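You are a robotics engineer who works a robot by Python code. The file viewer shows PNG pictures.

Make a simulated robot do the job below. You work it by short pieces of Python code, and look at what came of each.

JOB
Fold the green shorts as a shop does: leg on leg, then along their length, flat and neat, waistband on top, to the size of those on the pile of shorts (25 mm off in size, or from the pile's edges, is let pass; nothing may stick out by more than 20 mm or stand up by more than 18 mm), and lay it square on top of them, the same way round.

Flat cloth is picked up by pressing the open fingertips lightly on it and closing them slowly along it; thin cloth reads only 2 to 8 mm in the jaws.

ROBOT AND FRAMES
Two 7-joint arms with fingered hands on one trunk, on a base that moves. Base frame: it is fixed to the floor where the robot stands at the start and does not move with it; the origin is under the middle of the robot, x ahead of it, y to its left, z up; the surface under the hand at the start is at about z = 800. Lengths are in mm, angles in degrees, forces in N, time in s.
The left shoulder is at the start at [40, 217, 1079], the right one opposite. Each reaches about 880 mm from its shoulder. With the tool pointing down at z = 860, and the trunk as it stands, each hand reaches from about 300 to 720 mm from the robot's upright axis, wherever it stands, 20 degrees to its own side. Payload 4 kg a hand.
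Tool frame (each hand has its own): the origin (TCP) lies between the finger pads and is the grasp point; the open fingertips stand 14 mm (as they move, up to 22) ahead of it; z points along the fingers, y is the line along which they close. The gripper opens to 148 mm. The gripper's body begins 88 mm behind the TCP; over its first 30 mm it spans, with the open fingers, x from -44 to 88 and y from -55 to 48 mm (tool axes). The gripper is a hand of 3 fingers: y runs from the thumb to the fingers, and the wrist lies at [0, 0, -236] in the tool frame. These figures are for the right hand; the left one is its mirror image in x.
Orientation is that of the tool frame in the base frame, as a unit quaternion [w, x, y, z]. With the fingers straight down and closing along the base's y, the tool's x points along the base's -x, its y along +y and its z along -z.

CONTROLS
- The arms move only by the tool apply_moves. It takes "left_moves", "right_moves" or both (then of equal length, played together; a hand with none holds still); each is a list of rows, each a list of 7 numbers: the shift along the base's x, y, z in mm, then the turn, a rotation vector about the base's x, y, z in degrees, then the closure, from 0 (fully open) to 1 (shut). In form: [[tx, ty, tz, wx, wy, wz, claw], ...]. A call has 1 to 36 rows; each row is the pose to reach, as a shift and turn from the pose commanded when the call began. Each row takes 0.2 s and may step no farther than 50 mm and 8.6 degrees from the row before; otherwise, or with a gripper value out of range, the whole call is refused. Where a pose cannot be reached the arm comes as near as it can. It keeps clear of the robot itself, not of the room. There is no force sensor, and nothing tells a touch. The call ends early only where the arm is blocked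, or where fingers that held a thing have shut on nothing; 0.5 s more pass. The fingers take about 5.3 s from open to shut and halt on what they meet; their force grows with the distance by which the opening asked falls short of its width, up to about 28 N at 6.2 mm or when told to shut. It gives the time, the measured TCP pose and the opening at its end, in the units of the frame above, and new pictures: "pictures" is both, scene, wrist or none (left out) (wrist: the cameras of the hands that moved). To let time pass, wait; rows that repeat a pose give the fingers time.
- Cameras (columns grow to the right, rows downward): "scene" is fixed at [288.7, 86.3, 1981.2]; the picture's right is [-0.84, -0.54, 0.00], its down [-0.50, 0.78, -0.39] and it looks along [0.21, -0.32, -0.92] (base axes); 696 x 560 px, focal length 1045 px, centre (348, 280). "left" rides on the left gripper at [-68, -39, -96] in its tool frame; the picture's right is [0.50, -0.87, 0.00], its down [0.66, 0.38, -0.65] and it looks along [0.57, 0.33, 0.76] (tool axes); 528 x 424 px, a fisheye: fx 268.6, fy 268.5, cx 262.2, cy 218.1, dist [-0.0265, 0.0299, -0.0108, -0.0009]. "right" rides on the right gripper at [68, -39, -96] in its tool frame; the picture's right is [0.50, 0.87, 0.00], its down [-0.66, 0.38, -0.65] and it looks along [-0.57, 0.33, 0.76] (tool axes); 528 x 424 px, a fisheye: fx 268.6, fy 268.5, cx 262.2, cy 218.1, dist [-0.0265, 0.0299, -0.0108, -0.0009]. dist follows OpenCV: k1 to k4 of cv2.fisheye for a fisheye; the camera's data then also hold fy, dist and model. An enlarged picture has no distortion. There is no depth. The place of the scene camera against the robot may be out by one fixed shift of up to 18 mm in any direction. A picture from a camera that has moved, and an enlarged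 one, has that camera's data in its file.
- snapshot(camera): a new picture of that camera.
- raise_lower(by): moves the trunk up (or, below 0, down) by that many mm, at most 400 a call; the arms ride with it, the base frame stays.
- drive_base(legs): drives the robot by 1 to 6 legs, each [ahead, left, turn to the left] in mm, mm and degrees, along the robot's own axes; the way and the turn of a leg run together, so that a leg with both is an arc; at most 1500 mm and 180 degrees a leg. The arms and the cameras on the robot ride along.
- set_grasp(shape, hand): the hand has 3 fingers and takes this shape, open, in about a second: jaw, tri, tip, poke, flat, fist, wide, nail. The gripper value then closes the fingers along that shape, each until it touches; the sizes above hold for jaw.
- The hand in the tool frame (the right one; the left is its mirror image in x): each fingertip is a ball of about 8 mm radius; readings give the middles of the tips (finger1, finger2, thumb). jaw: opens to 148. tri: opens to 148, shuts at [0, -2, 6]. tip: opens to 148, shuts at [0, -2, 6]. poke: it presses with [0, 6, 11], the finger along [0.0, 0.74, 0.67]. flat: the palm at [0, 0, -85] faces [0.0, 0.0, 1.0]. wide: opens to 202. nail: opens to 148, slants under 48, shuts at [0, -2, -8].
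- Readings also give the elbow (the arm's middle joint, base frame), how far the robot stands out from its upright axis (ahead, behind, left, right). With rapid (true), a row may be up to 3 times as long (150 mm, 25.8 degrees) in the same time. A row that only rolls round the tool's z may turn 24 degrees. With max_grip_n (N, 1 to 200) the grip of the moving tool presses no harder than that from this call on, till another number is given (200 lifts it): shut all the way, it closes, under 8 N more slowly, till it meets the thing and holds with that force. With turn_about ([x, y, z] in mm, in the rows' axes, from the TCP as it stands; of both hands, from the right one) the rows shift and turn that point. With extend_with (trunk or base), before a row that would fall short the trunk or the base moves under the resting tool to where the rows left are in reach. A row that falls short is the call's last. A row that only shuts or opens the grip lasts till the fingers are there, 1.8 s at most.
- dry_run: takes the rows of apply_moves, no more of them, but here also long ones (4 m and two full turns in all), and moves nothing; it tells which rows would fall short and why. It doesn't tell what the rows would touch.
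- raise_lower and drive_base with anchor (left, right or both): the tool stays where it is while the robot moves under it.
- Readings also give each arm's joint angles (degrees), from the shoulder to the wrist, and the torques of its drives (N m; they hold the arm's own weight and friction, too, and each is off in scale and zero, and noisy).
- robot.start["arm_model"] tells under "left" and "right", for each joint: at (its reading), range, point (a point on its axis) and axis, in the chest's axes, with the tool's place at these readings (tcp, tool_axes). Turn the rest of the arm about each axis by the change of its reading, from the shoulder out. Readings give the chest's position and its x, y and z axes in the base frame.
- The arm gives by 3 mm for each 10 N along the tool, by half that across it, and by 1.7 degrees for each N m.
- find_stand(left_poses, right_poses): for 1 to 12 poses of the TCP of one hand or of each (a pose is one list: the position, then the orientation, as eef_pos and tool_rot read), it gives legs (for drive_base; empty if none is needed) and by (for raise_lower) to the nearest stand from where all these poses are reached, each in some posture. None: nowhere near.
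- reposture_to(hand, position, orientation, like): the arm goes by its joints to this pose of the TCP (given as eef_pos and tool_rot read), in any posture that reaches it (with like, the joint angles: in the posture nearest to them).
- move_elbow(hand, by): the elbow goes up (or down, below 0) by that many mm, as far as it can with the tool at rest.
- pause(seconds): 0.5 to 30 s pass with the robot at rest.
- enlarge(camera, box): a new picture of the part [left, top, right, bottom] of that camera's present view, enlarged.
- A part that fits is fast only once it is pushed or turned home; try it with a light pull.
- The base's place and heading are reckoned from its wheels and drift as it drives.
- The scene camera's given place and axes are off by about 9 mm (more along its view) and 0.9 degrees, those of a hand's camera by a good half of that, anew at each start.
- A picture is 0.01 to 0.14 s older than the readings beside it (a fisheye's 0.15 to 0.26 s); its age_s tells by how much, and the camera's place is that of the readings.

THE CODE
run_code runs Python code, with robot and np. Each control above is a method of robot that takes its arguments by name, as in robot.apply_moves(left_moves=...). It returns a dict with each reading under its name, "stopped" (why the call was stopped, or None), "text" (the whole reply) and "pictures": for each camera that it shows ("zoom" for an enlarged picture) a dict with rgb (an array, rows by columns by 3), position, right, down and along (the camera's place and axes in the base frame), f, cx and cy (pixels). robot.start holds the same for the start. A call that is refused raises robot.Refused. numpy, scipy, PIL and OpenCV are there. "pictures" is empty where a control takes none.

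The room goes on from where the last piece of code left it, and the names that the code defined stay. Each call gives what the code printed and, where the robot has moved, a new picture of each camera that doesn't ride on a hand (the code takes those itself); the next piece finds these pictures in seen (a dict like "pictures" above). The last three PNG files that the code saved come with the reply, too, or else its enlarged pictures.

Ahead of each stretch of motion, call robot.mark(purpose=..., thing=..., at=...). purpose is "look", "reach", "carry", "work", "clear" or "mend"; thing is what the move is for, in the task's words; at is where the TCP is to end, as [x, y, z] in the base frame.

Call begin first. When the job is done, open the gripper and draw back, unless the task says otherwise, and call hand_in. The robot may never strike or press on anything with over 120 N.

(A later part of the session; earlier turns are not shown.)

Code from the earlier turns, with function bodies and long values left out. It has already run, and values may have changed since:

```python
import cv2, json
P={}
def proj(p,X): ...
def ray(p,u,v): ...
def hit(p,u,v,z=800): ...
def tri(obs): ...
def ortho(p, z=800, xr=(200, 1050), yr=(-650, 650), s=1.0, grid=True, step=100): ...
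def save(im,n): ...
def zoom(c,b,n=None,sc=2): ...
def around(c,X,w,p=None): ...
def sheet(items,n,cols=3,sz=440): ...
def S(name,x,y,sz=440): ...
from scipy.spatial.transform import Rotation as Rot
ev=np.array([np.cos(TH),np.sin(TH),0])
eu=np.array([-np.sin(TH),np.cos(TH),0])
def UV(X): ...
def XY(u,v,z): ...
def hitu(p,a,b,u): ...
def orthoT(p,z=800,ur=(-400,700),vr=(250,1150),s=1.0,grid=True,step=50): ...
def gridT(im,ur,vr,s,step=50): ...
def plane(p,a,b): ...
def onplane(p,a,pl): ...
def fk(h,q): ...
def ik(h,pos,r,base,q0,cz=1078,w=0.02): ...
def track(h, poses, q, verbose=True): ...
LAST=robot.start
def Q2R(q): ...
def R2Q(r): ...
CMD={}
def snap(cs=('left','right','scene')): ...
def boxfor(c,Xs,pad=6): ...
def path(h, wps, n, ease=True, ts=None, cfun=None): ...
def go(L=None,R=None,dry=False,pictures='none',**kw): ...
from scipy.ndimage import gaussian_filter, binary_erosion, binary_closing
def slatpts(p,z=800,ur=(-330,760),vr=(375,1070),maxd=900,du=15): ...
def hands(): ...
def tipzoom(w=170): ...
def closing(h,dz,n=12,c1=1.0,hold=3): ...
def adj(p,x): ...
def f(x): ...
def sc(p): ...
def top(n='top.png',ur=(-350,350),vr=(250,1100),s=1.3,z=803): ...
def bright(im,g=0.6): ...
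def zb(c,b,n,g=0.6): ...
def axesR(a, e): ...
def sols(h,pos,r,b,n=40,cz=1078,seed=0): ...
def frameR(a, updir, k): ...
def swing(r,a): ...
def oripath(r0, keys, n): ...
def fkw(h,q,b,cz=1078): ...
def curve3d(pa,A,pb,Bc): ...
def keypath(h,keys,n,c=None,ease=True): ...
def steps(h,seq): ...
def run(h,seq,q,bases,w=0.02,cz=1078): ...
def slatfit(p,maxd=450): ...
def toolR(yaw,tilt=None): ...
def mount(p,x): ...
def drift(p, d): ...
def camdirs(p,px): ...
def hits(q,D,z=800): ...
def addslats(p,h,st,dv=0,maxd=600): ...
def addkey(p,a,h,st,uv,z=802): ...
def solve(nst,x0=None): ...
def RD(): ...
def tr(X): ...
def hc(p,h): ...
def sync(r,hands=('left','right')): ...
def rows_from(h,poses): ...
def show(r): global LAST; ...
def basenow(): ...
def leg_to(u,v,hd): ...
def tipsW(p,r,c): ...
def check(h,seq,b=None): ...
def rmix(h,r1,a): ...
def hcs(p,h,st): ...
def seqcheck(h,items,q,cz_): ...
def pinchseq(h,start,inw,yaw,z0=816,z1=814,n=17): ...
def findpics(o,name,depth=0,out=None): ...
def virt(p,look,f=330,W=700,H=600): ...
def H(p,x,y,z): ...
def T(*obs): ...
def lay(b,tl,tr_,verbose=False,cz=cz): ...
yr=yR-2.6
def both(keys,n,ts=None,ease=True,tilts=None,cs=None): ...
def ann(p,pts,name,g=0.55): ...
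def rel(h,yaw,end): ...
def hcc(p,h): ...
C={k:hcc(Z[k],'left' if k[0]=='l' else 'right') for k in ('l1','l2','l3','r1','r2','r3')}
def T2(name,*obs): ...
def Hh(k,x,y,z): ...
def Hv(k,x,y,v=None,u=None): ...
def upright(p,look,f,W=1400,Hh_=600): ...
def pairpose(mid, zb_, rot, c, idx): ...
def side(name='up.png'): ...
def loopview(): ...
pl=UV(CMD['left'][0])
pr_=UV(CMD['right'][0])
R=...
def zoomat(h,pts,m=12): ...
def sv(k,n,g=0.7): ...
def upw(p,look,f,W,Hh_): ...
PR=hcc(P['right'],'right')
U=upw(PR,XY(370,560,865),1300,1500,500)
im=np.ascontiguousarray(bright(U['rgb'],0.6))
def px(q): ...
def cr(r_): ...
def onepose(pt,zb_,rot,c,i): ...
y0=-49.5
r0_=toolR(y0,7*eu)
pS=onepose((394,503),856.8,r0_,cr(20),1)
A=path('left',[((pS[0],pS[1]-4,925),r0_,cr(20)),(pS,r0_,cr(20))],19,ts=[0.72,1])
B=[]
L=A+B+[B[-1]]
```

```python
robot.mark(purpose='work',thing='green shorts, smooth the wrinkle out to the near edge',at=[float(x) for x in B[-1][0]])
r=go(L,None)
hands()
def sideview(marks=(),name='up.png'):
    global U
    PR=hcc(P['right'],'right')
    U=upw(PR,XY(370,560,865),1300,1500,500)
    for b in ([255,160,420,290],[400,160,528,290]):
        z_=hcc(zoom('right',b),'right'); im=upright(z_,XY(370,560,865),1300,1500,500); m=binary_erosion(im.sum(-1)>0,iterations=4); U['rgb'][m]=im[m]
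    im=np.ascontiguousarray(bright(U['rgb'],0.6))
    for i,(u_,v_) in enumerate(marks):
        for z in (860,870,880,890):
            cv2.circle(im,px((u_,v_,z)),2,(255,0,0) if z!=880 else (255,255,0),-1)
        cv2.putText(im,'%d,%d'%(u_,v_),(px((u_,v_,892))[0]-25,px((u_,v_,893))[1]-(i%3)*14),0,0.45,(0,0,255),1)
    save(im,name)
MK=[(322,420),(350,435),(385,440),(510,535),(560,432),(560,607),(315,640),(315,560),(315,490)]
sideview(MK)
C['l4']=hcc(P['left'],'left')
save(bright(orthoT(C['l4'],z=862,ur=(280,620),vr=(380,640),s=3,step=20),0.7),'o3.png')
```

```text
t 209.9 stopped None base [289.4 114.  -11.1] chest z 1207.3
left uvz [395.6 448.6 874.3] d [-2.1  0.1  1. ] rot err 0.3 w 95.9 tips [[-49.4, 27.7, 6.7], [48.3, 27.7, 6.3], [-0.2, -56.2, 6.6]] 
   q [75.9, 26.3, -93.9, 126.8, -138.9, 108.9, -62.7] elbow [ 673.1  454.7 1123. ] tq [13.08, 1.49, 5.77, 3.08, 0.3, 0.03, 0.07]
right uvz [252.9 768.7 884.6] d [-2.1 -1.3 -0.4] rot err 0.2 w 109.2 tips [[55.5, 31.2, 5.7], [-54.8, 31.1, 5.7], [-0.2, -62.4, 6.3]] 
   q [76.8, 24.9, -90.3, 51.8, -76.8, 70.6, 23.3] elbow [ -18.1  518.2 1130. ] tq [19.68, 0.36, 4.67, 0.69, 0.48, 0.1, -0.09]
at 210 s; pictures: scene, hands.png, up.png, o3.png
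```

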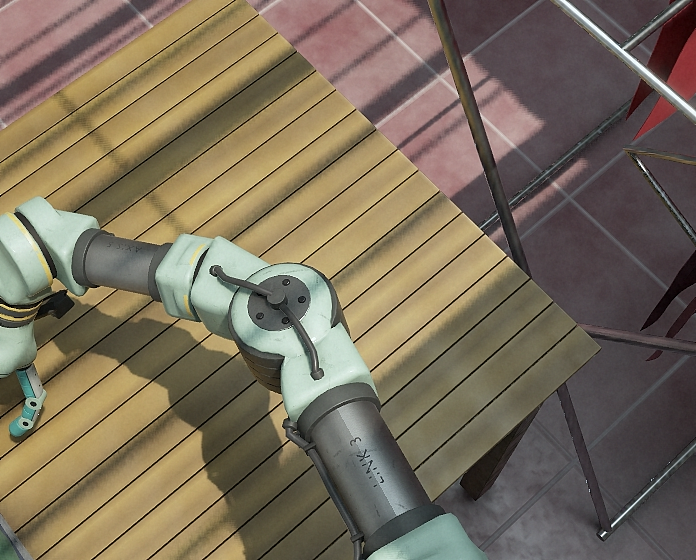

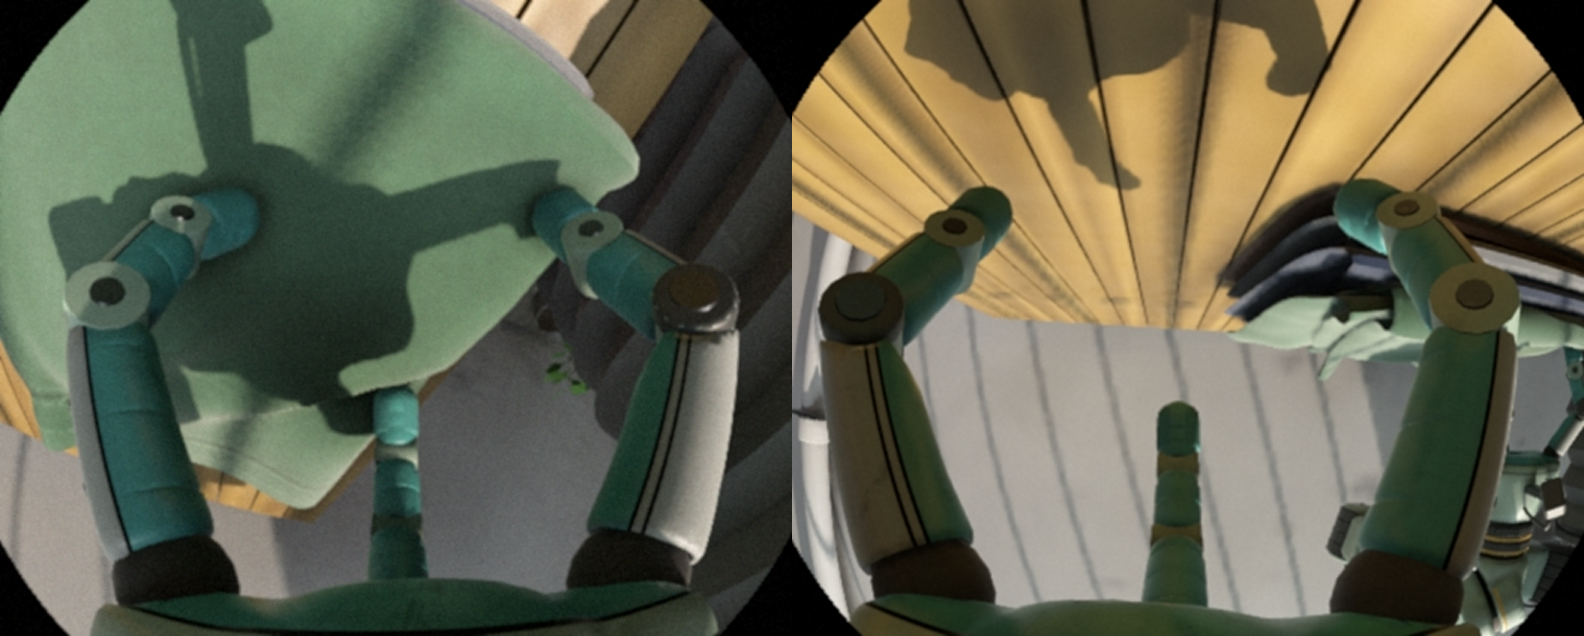

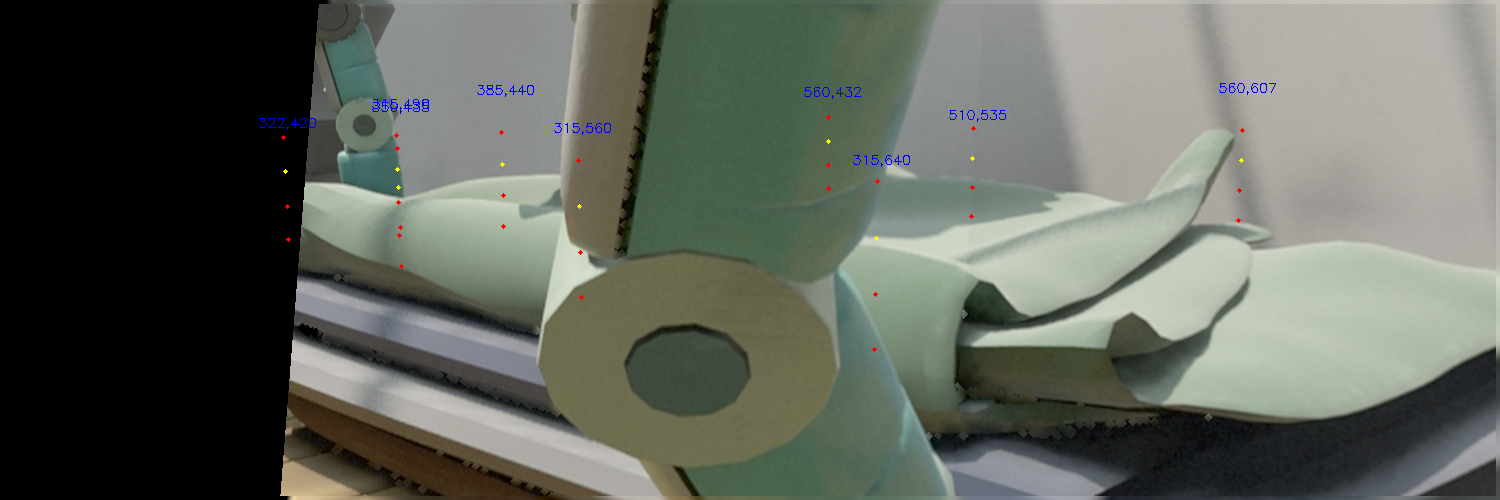

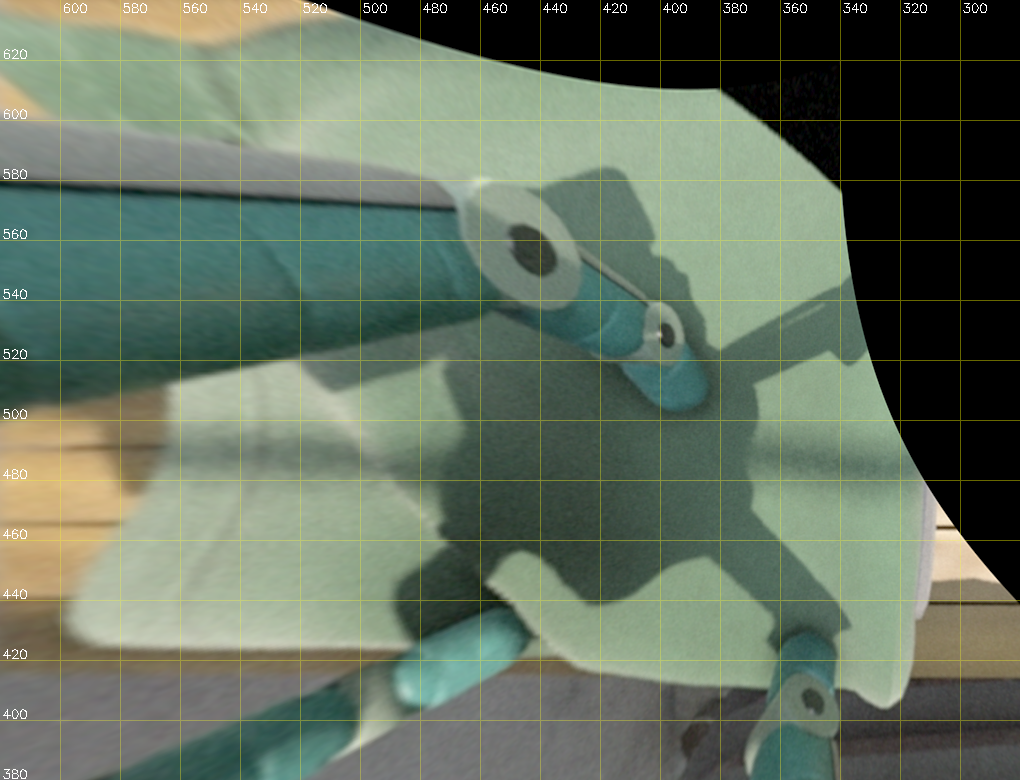

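```python
pl=UV(CMD['left'][0])
def azR(az,tilt,yaw0=43.9):
    # right hand leaning so that the fingers point along azimuth az (deg from +u toward -v)
    return Rot.from_euler('z',az,degrees=True)*toolR(yaw0,tilt*ev)
for az in (25,32,40):
    rV=azR(az,38); cam=np.array([135,752,905]); off=UV(rV.apply([68,-39,-96])); tg=tuple(cam-off)
    R=path('right',[(tg,rV,0.1)],12); check('right',R); print(az,np.round(tg),np.round(tipsW(*R[-1])).tolist())
```

```text
right step [7.2 2.2] err 0.0 margin 45 q [ 78.  22. -96.  50. -78.  88.   2.] elbow [  -7.  521. 1135.] min u [  -7.  521. 1133.]
25 [245. 702. 878.] [[194.0, 654.0, 850.0], [302.0, 676.0, 919.0], [248.0, 771.0, 850.0]]
right step [8.6 2.9] err 0.0 margin 44 q [ 79.  21. -98.  48. -79.  93.  -7.] elbow [  -2.  523. 1138.] min u [  -5.  520. 1129.]
32 [238. 689. 878.] [[182.0, 647.0, 850.0], [291.0, 656.0, 919.0], [250.0, 757.0, 850.0]]
right step [10.3  3.7] err 0.0 margin 43 q [  80.   21. -100.   47.  -80.   99.  -17.] elbow [   4.  525. 1141.] min u [  -4.  520. 1128.]
40 [228. 675. 878.] [[167.0, 641.0, 850.0], [276.0, 635.0, 919.0], [249.0, 741.0, 850.0]]
at 210 s; pictures: none, as the robot has not moved
```

```python
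rV=azR(36,38); tg=tuple(np.array([135,752,905])-UV(rV.apply([68,-39,-96])))
R=path('right',[(tg,rV,0.1)],12)
L=path('left',[((pl[0],pl[1]+1,895),None,None),((412,515,990),toolR(-66),0.25)],12,ts=[0.3,1])
check('left',L);check('right',R)
robot.mark(purpose='look',thing='top of the folded green shorts',at=[float(x) for x in XY(412,515,990)])
r=go(L,R)
hands()
def sideview(marks=(),name='up.png',look=(385,565,865),f=1500):
    global U
    PR=hcc(P['right'],'right')
    U=upw(PR,XY(*look),f,1500,460)
    for b in ([110,165,270,290],[250,165,410,290]):
        z_=hcc(zoom('right',b),'right'); im=upright(z_,XY(*look),f,1500,460); m=binary_erosion(im.sum(-1)>0,iterations=4); U['rgb'][m]=im[m]
    im=np.ascontiguousarray(bright(U['rgb'],0.7))
    for i,(u_,v_) in enumerate(marks):
        for z in (860,870,880,890):
            cv2.circle(im,px((u_,v_,z)),2,(255,0,0) if z!=880 else (255,255,0),-1)
        cv2.putText(im,'%d,%d'%(u_,v_),(px((u_,v_,892))[0]-25,px((u_,v_,893))[1]-(i%3)*14),0,0.45,(0,0,255),1)
    save(im,name)
MK=[(322,420),(385,435),(430,435),(470,475),(520,520),(560,432),(555,603),(315,640),(315,560),(315,490)]
sideview(MK)
C['l4']=hcc(P['left'],'left')
save(bright(orthoT(C['l4'],z=865,ur=(280,620),vr=(380,740),s=3,step=20),0.8),'o3.png')
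```

```text
left step [18.   2.9] err 0.0 margin 17 q [  92.   29.  -89.  118. -123.  111.  -92.] elbow [ 685.  457. 1220.] min u [ 677.  451. 1124.]
right step [9.5 3.3] err 0.0 margin 44 q [ 79.  21. -99.  47. -79.  96. -12.] elbow [   1.  524. 1139.] min u [  -5.  520. 1128.]
t 212.9 stopped None base [289.4 114.  -11.1] chest z 1206.5
left uvz [409.8 514.4 990.3] d [-2.2 -0.6  0.3] rot err 0.2 w 109.5 tips [[-54.3, 31.9, 6.8], [53.8, 30.6, 6.4], [-0.4, -62.8, 6.0]] 
   q [92.2, 28.2, -88.5, 119.0, -123.4, 111.2, -90.2] elbow [ 685.   459.5 1221. ] tq [16.09, 1.04, 6.81, 0.57, 0.14, -0.23, -0.16]
right uvz [231.8 680.3 877.2] d [-1.5 -1.3 -0.4] rot err 0.4 w 131.6 tips [[64.8, 37.3, 4.8], [-64.3, 37.0, 6.4], [-0.5, -72.8, 6.0]] 
   q [79.6, 24.2, -98.1, 53.2, -79.3, 93.4, -8.5] elbow [ -14.   521.1 1141. ] tq [19.75, 0.9, 4.17, 0.42, 0.5, 0.34, -0.15]
at 213 s; pictures: scene, hands.png, up.png, o3.png
```

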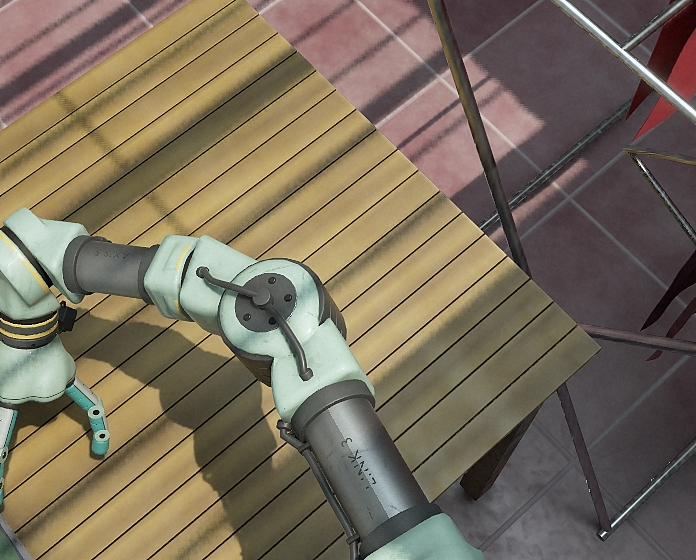

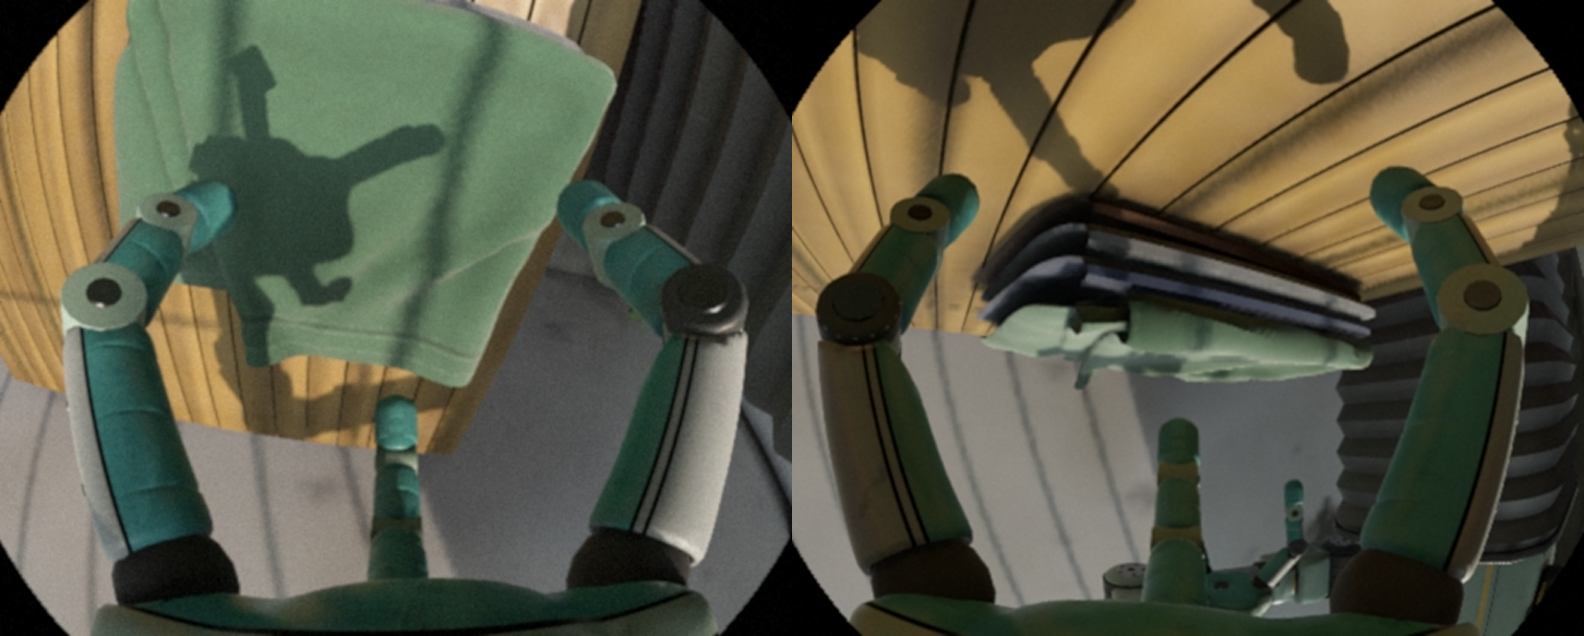

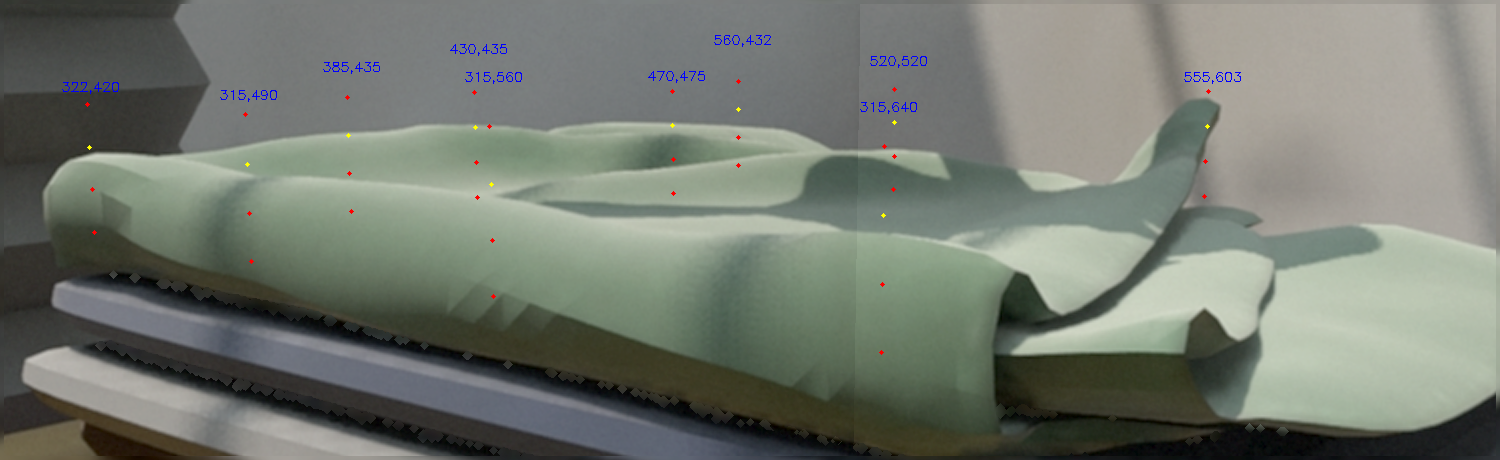

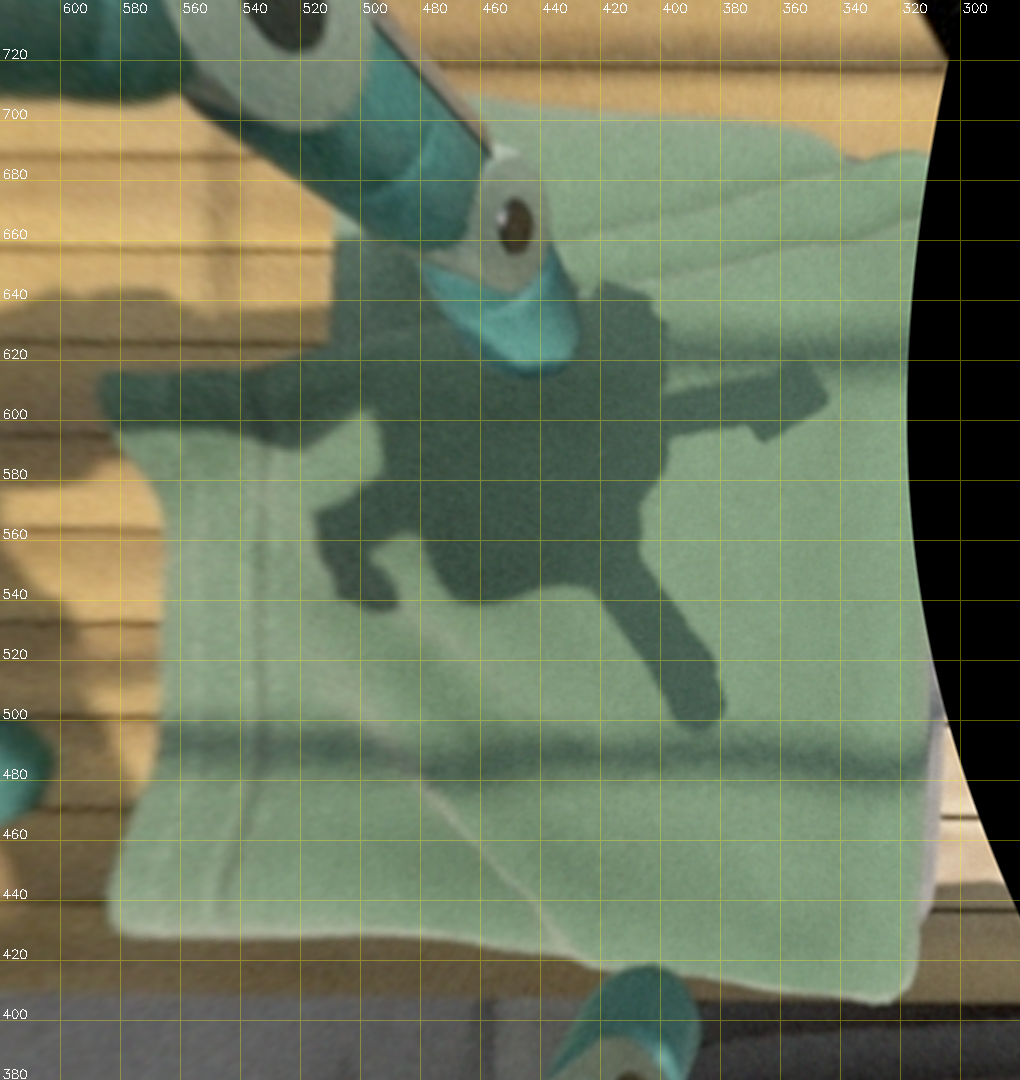

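```python
rE=toolR(-50)
pE=pairpose((410,430),853.5,rE,cr(29),(0,2))
A=path('left',[((pE[0],pE[1]+3,905),rE,cr(29)),(pE,rE,cr(29))],14,ts=[0.68,1])
A+= [A[-1]]*2
print(np.round(tipsW(*A[-1]),1)); check('left',A)
robot.mark(purpose='work',thing='green shorts, press the near edge flat',at=[float(x) for x in XY(*pE)])
r=go(A,None)
rF0=toolR(-97.1)
t=tipsW(XY(0,0,0),rF0,cr(26)); print(np.round(t,1))
ip=int(t[:,1].argmin()); ia=int(t[:,0].argmax()); print(ip,ia)
def rF(rr): return toolR(-97.1,-np.degrees(np.arctan(2.2/(1.732*rr)))*ev)
pin=(492,521)
Bq=[]
for i in range(0,16):
    rr=27+35.5*i/15; Bq.append((XY(*onepose(pin,856.8,rF(rr),cr(rr),ip)),rF(rr),cr(rr)))
p1=UV(Bq[0][0])
A2=path('left',[((pE[0]+3,pE[1]+3,897),None,None),((p1[0]-12,p1[1]-12,903),rF(27),cr(27)),(tuple(p1),rF(27),cr(27))],15,ts=[0.22,0.72,1])
L=A2+Bq[1:]+[Bq[-1]]*2
check('left',L); print(np.round(tipsW(*Bq[0]),1),np.round(tipsW(*Bq[-1]),1))
sideview(MK)
```

```text
[[435.  431.9 861.5]
 [406.7 473.4 861.5]
 [385.  428.1 861.5]]
left step [14.1  2.5] err 0.0 margin 13 q [  75.   30.  -95.  129. -142.  108.  -63.] elbow [ 688.  444. 1119.] min u [ 686.  457. 1215.]
t 216.2 stopped None base [289.4 114.  -11.1] chest z 1205.7
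left uvz [406.9 444.5 870.9] d [-2.   0.1  3.4] rot err 0.2 w 42.9 tips [[-24.2, 15.1, 5.5], [24.5, 14.9, 5.0], [0.4, -28.4, 5.1]] 
   q [75.9, 28.3, -95.1, 130.2, -142.2, 108.6, -61.3] elbow [ 685.   449.1 1122. ] tq [10.83, 0.43, 4.09, 1.64, 0.03, -0.36, -0.01]
right uvz [231.5 679.9 877.4] d [-1.7 -1.6 -0.2] rot err 0.5 w 131.6 tips [[64.8, 37.3, 4.8], [-64.3, 37.0, 6.4], [-0.5, -72.8, 6.0]] 
   q [79.7, 24.2, -98.1, 53.0, -79.3, 93.6, -8.6] elbow [ -13.7  522.1 1140. ] tq [18.77, 0.44, 4.35, 0.03, 0.54, 0.34, -0.17]
[[ 24.2   9.5  -6. ]
 [-20.3  16.2  -6. ]
 [ -3.9 -25.7  -6. ]]
2 0
left step [25.8 11.5] err 0.0 margin 13 q [  85.   37. -101.  102. -123.   91. -137.] elbow [ 729.  427. 1172.] min u [ 688.  445. 1124.]
[[521.1 557.5 863.4]
 [475.  564.5 865.6]
 [492.  521.  864.8]] [[559.5 605.6 863.4]
 [452.5 621.8 865.6]
 [492.  521.  864.8]]
at 216 s; pictures: scene, up.png
```

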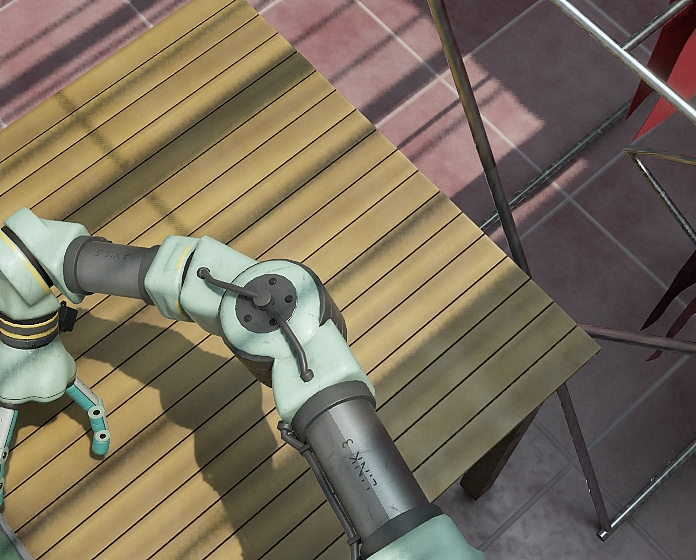

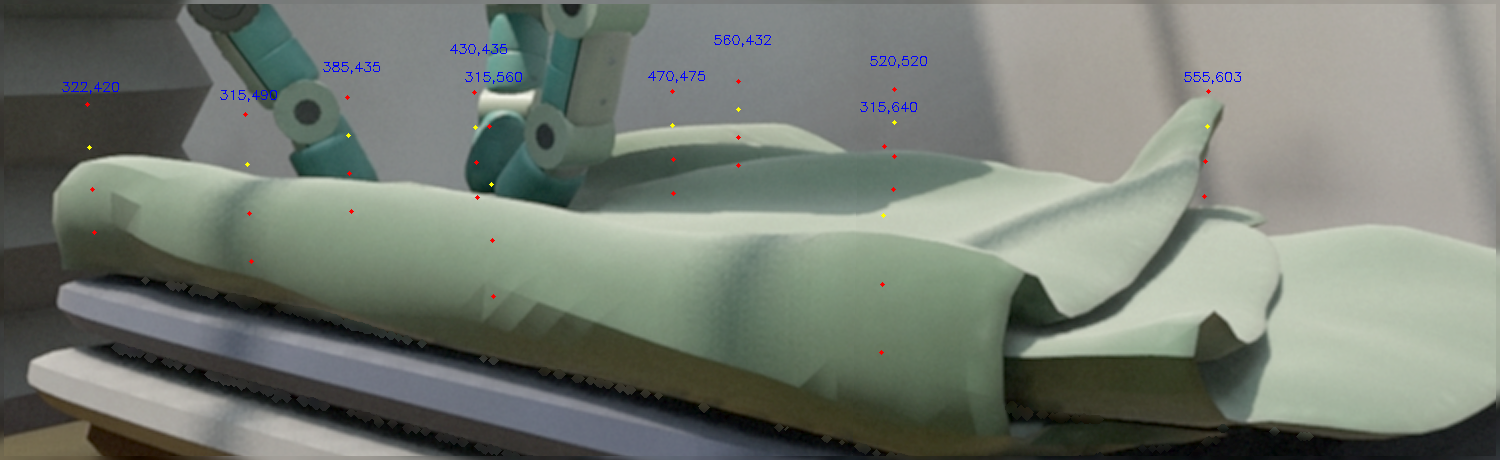

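```python
A2=path('left',[((pE[0]+3,pE[1]+3,893),toolR(-53),None),((p1[0]-10,p1[1]-10,900),rmix('left',rF(27),0.9),cr(27)),(tuple(p1),rF(27),cr(27))],17,ts=[0.18,0.75,1])
L=A2+Bq[1:]+[Bq[-1]]*2
check('left',L)
assert steps('left',L)[1]<8.6
robot.mark(purpose='work',thing='green shorts, stroke the waistband corner flat',at=[float(x) for x in Bq[-1][0]])
r=go(L,None)
hands(); sideview(MK)
C['l4']=hcc(P['left'],'left')
save(bright(orthoT(C['l4'],z=860,ur=(400,640),vr=(400,740),s=3,step=20),0.8),'o3.png')
```

```text
left step [20.3  6.6] err 0.0 margin 14 q [  85.   37. -101.  102. -123.   90. -137.] elbow [ 729.  428. 1173.] min u [ 688.  445. 1124.]
t 223.7 stopped None base [289.4 114.  -11.1] chest z 1206.6
left uvz [499.2 582.9 870.4] d [-2.3  0.1 -0.2] rot err 0.4 w 43.7 tips [[-17.1, 9.5, 1.4], [16.7, 9.6, 1.0], [0.2, -22.1, 2.5]] 
   q [85.2, 36.8, -101.5, 103.8, -124.0, 90.3, -134.9] elbow [ 732.1  428.6 1175. ] tq [16.07, 1.11, 6.98, 1.51, -0.28, -0.05, 0.07]
right uvz [231.9 680.4 877.2] d [-1.4 -1.2 -0.4] rot err 0.4 w 131.6 tips [[64.8, 37.3, 4.8], [-64.3, 37.0, 6.4], [-0.5, -72.8, 6.0]] 
   q [79.6, 24.2, -98.1, 53.2, -79.3, 93.5, -8.5] elbow [ -14.   521.1 1141. ] tq [19.41, 0.98, 4.46, 0.42, 0.55, 0.2, -0.06]
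at 225 s; pictures: scene, hands.png, up.png, o3.png
```

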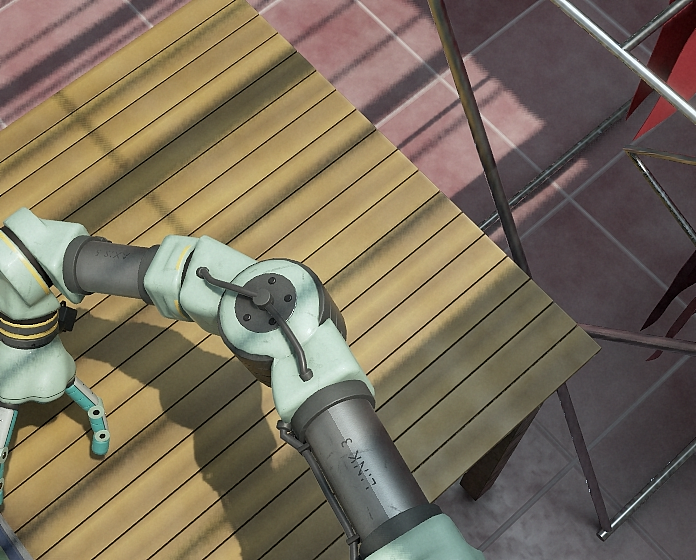

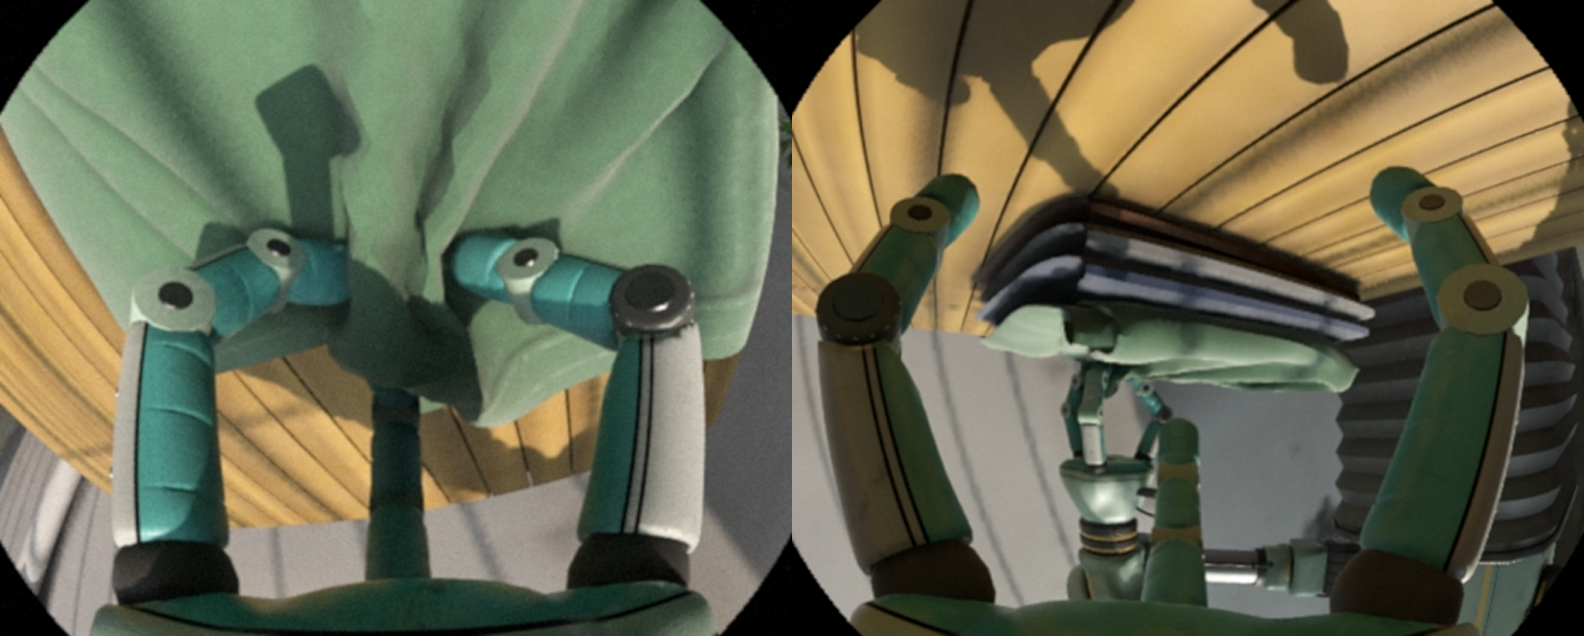

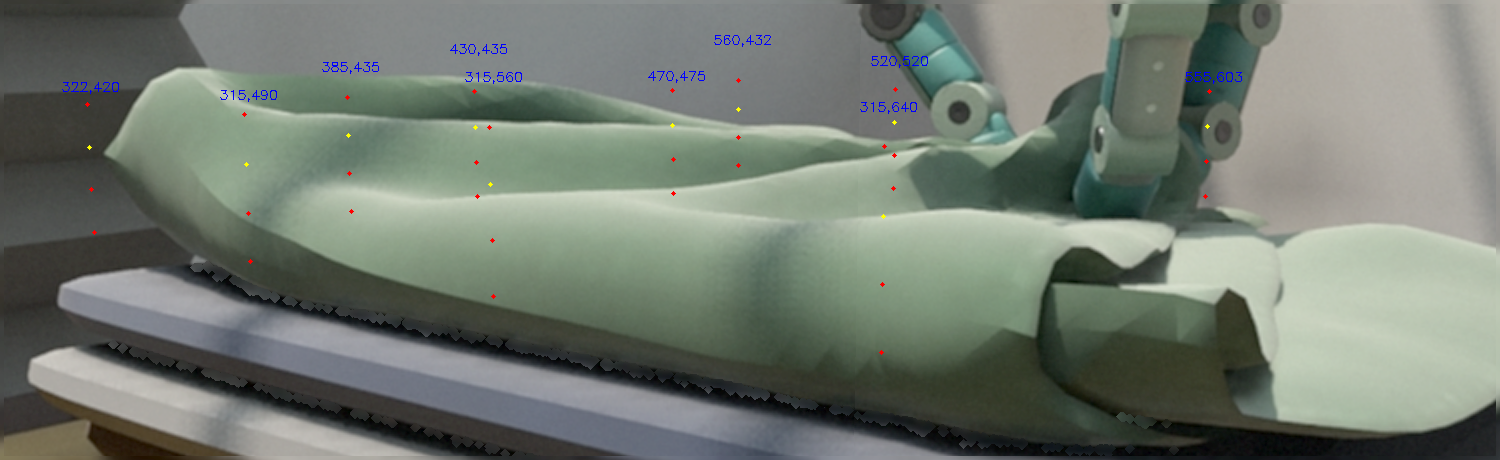

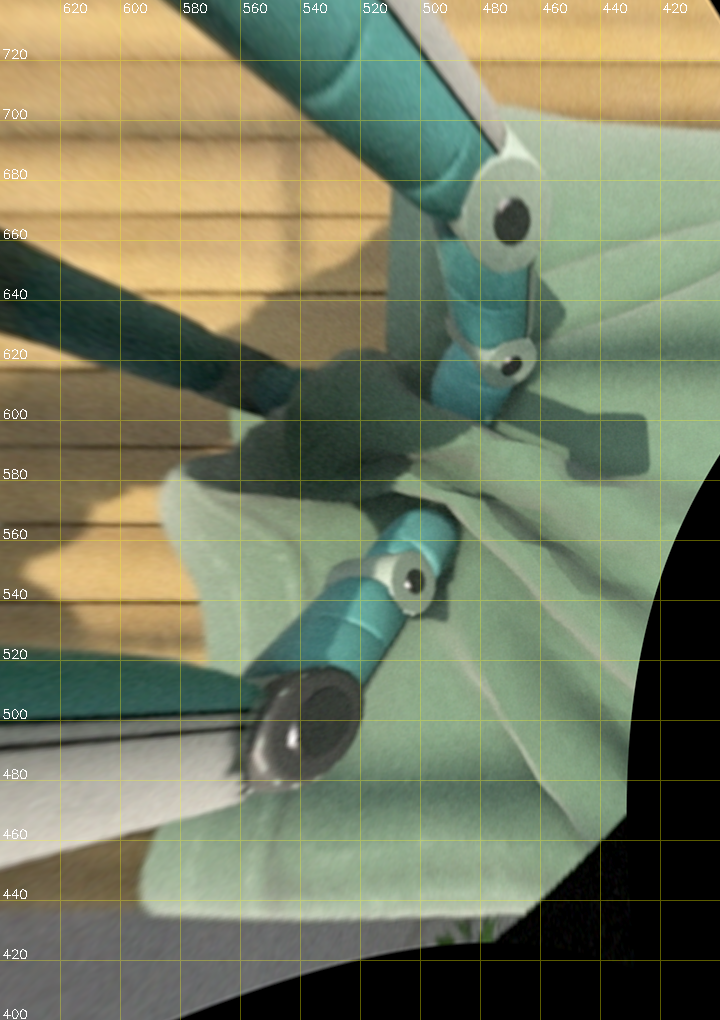

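```python
print(r['text'])
print([round(s_[2],3) for s_ in L])
s_=robot.snapshot(camera='left'); print({k:v for k,v in s_.items() if k not in('pictures','text')}); print(s_['text'])
hands(); tipzoom(240)
```

```text
time: 223.7
left_eef_pos: [703.4, 318.5, 870.4]
left_tool_rot: [0.007, 0.757, 0.653, -0.007]
left_gripper_width: 43.7
left_shape: jaw
left_fingertips: [[-17.1, 9.5, 1.4], [16.7, 9.6, 1.0], [0.2, -22.1, 2.5]]
left_joint angles: [85.2, 36.8, -101.5, 103.8, -124.0, 90.3, -134.9]
left_joint torques: [16.07, 1.11, 6.98, 1.51, -0.28, -0.05, 0.07]
left_elbow: [623.0, 586.0, 1175.0]
right_eef_pos: [719.5, 34.4, 877.2]
right_tool_rot: [0.115, -0.598, 0.732, 0.306]
right_gripper_width: 131.6
right_shape: jaw
right_fingertips: [[64.8, 37.3, 4.8], [-64.3, 37.0, 6.4], [-0.5, -72.8, 6.0]]
right_joint angles: [79.6, 24.2, -98.1, 53.2, -79.3, 93.5, -8.5]
right_joint torques: [19.41, 0.98, 4.46, 0.42, 0.55, 0.2, -0.06]
right_elbow: [496.0, -155.0, 1141.0]
left joints allow a turn about the tool's z of: [40.0, -330.0]
trunk travel left (down, up): [-378.0, 128.0]
robot x, y, heading: [193.9, 253.1, -12.2]
stands out: [680.0, 280.0, 480.0, 410.0]
chest position: [202.4, 254.0, 1206.6]
chest axes: [[0.9782, -0.2076, -0.0052], [0.2076, 0.9782, -0.0001], [0.0051, -0.001, 1.0]]
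[np.float64(0.716), np.float64(0.716), np.float64(0.716), np.float64(0.716), np.float64(0.717), np.float64(0.72), np.float64(0.725), np.float64(0.73), np.float64(0.735), np.float64(0.739), np.float64(0.742), np.float64(0.743), np.float64(0.743), np.float64(0.743), np.float64(0.743), np.float64(0.743), np.float64(0.743), 0.711, 0.679, 0.647, 0.615, 0.583, 0.551, 0.519, 0.487, 0.455, 0.423, 0.391, 0.359, 0.327, 0.295, 0.264, 0.264, 0.264]
{'stopped': None, 'taken': ''}
taken
at 225 s; pictures: hands.png, tips.png
```

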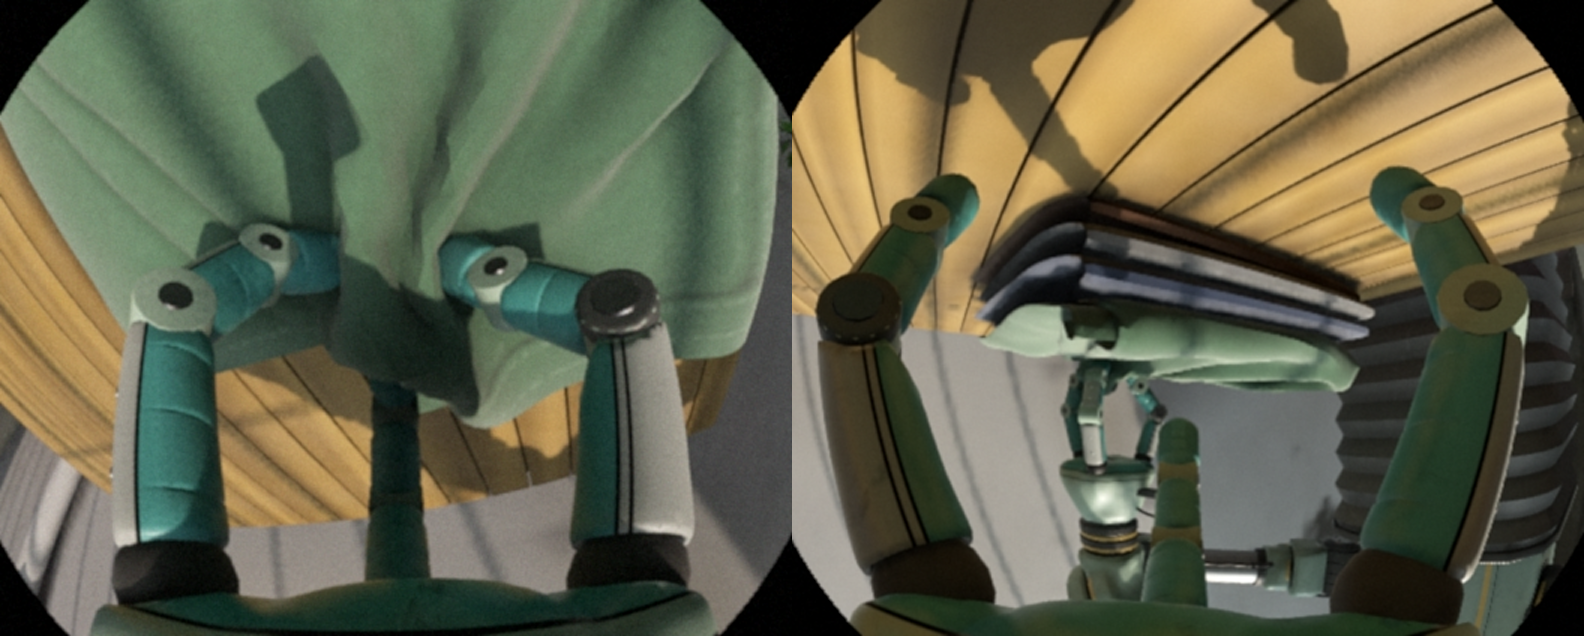

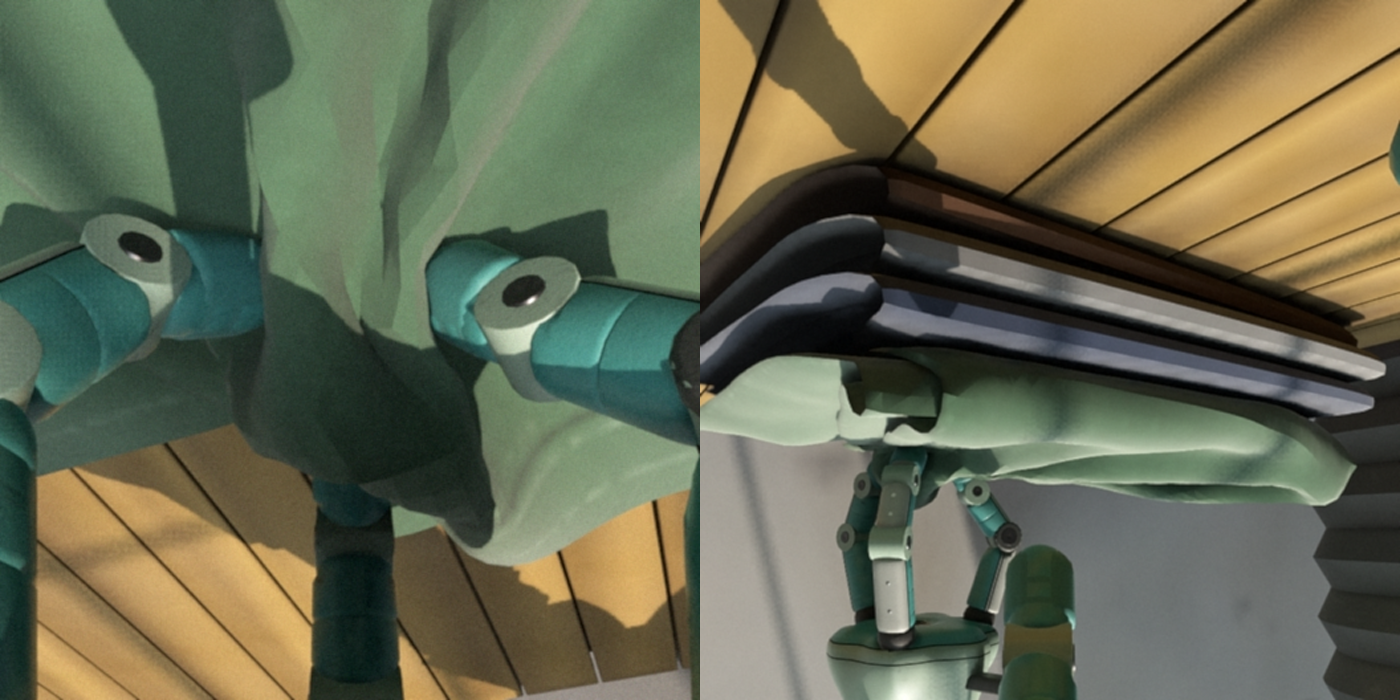

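```python
robot.mark(purpose='mend',thing='green shorts, spread the bunched top layer out again',at=[float(x) for x in CMD['left'][0]])
p_,r_,_=CMD['left']
def rad(r,h='left'): return np.linalg.norm(np.array(r[h+'_fingertips'])[:,:2],axis=1)
t0=LAST['time']
r=go([(p_+np.array([0,0,0.05*i]),r_,0.0) for i in range(1,8)],None)
rr=rad(r); print('radius',rr)
pl=UV(CMD['left'][0])
n_hold=int(np.clip(round((58-rr.mean())/14/0.2)-2,0,8)) if rr.mean()>25 else 0
hold=[(CMD['left'][0]+np.array([0,0,0.05*i]),r_,0.0) for i in range(1,n_hold+1)]
up=path('left',[((pl[0],pl[1],900),None,0.0),((440,540,985),toolR(-80),0.0)],11,ts=[0.35,1])
up=[(a,b,0.0) for a,b,c in up]
r=go(hold+up,None)
hands(); sideview(MK)
C['l4']=hcc(P['left'],'left')
save(bright(orthoT(C['l4'],z=865,ur=(280,620),vr=(380,740),s=3,step=20),0.8),'o3.png')
```

```text
t 227.1 stopped None base [289.4 114.  -11.1] chest z 1206.6
left uvz [499.2 582.4 870.7] d [-2.3 -0.4 -0.3] rot err 0.3 w 147.2 tips [[-70.9, 41.1, 6.3], [71.7, 40.7, 5.9], [-0.3, -81.1, 5.9]] 
   q [85.2, 36.8, -101.4, 103.7, -123.8, 90.3, -135.0] elbow [ 732.1  428.6 1175. ] tq [15.83, 1.85, 6.89, 2.18, -0.16, -0.11, 0.06]
right uvz [231.9 680.2 877.3] d [-1.3 -1.4 -0.3] rot err 0.4 w 131.6 tips [[64.8, 37.3, 4.8], [-64.3, 37.0, 6.4], [-0.5, -72.8, 6.0]] 
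   q [79.6, 24.2, -98.1, 53.1, -79.3, 93.5, -8.5] elbow [ -13.7  522.1 1141. ] tq [19.22, 0.58, 4.36, 0.13, 0.55, 0.26, -0.11]
radius [82.  82.4 81.1]
t 230.0 stopped None base [289.4 114.  -11.1] chest z 1206.4
left uvz [437.8 539.4 984.4] d [-2.2 -0.6 -0.6] rot err 0.2 w 147.7 tips [[-70.9, 41.1, 6.3], [71.7, 40.7, 5.9], [-0.3, -82.9, 5.3]] 
   q [95.2, 31.4, -93.8, 114.9, -120.0, 105.7, -109.1] elbow [ 702.7  448.9 1235. ] tq [15.86, 0.3, 7.32, 0.43, 0.01, -0.16, 0.05]
right uvz [231.7 680.4 877.6] d [-1.6 -1.1 -0. ] rot err 0.5 w 131.6 tips [[64.8, 37.3, 4.8], [-64.3, 37.0, 6.4], [-0.5, -72.8, 6.0]] 
   q [79.7, 24.2, -98.1, 53.2, -79.3, 93.5, -8.4] elbow [ -14.   521.1 1141. ] tq [18.85, 0.55, 4.52, 0.08, 0.55, 0.2, -0.17]
at 230 s; pictures: scene, hands.png, up.png, o3.png
```

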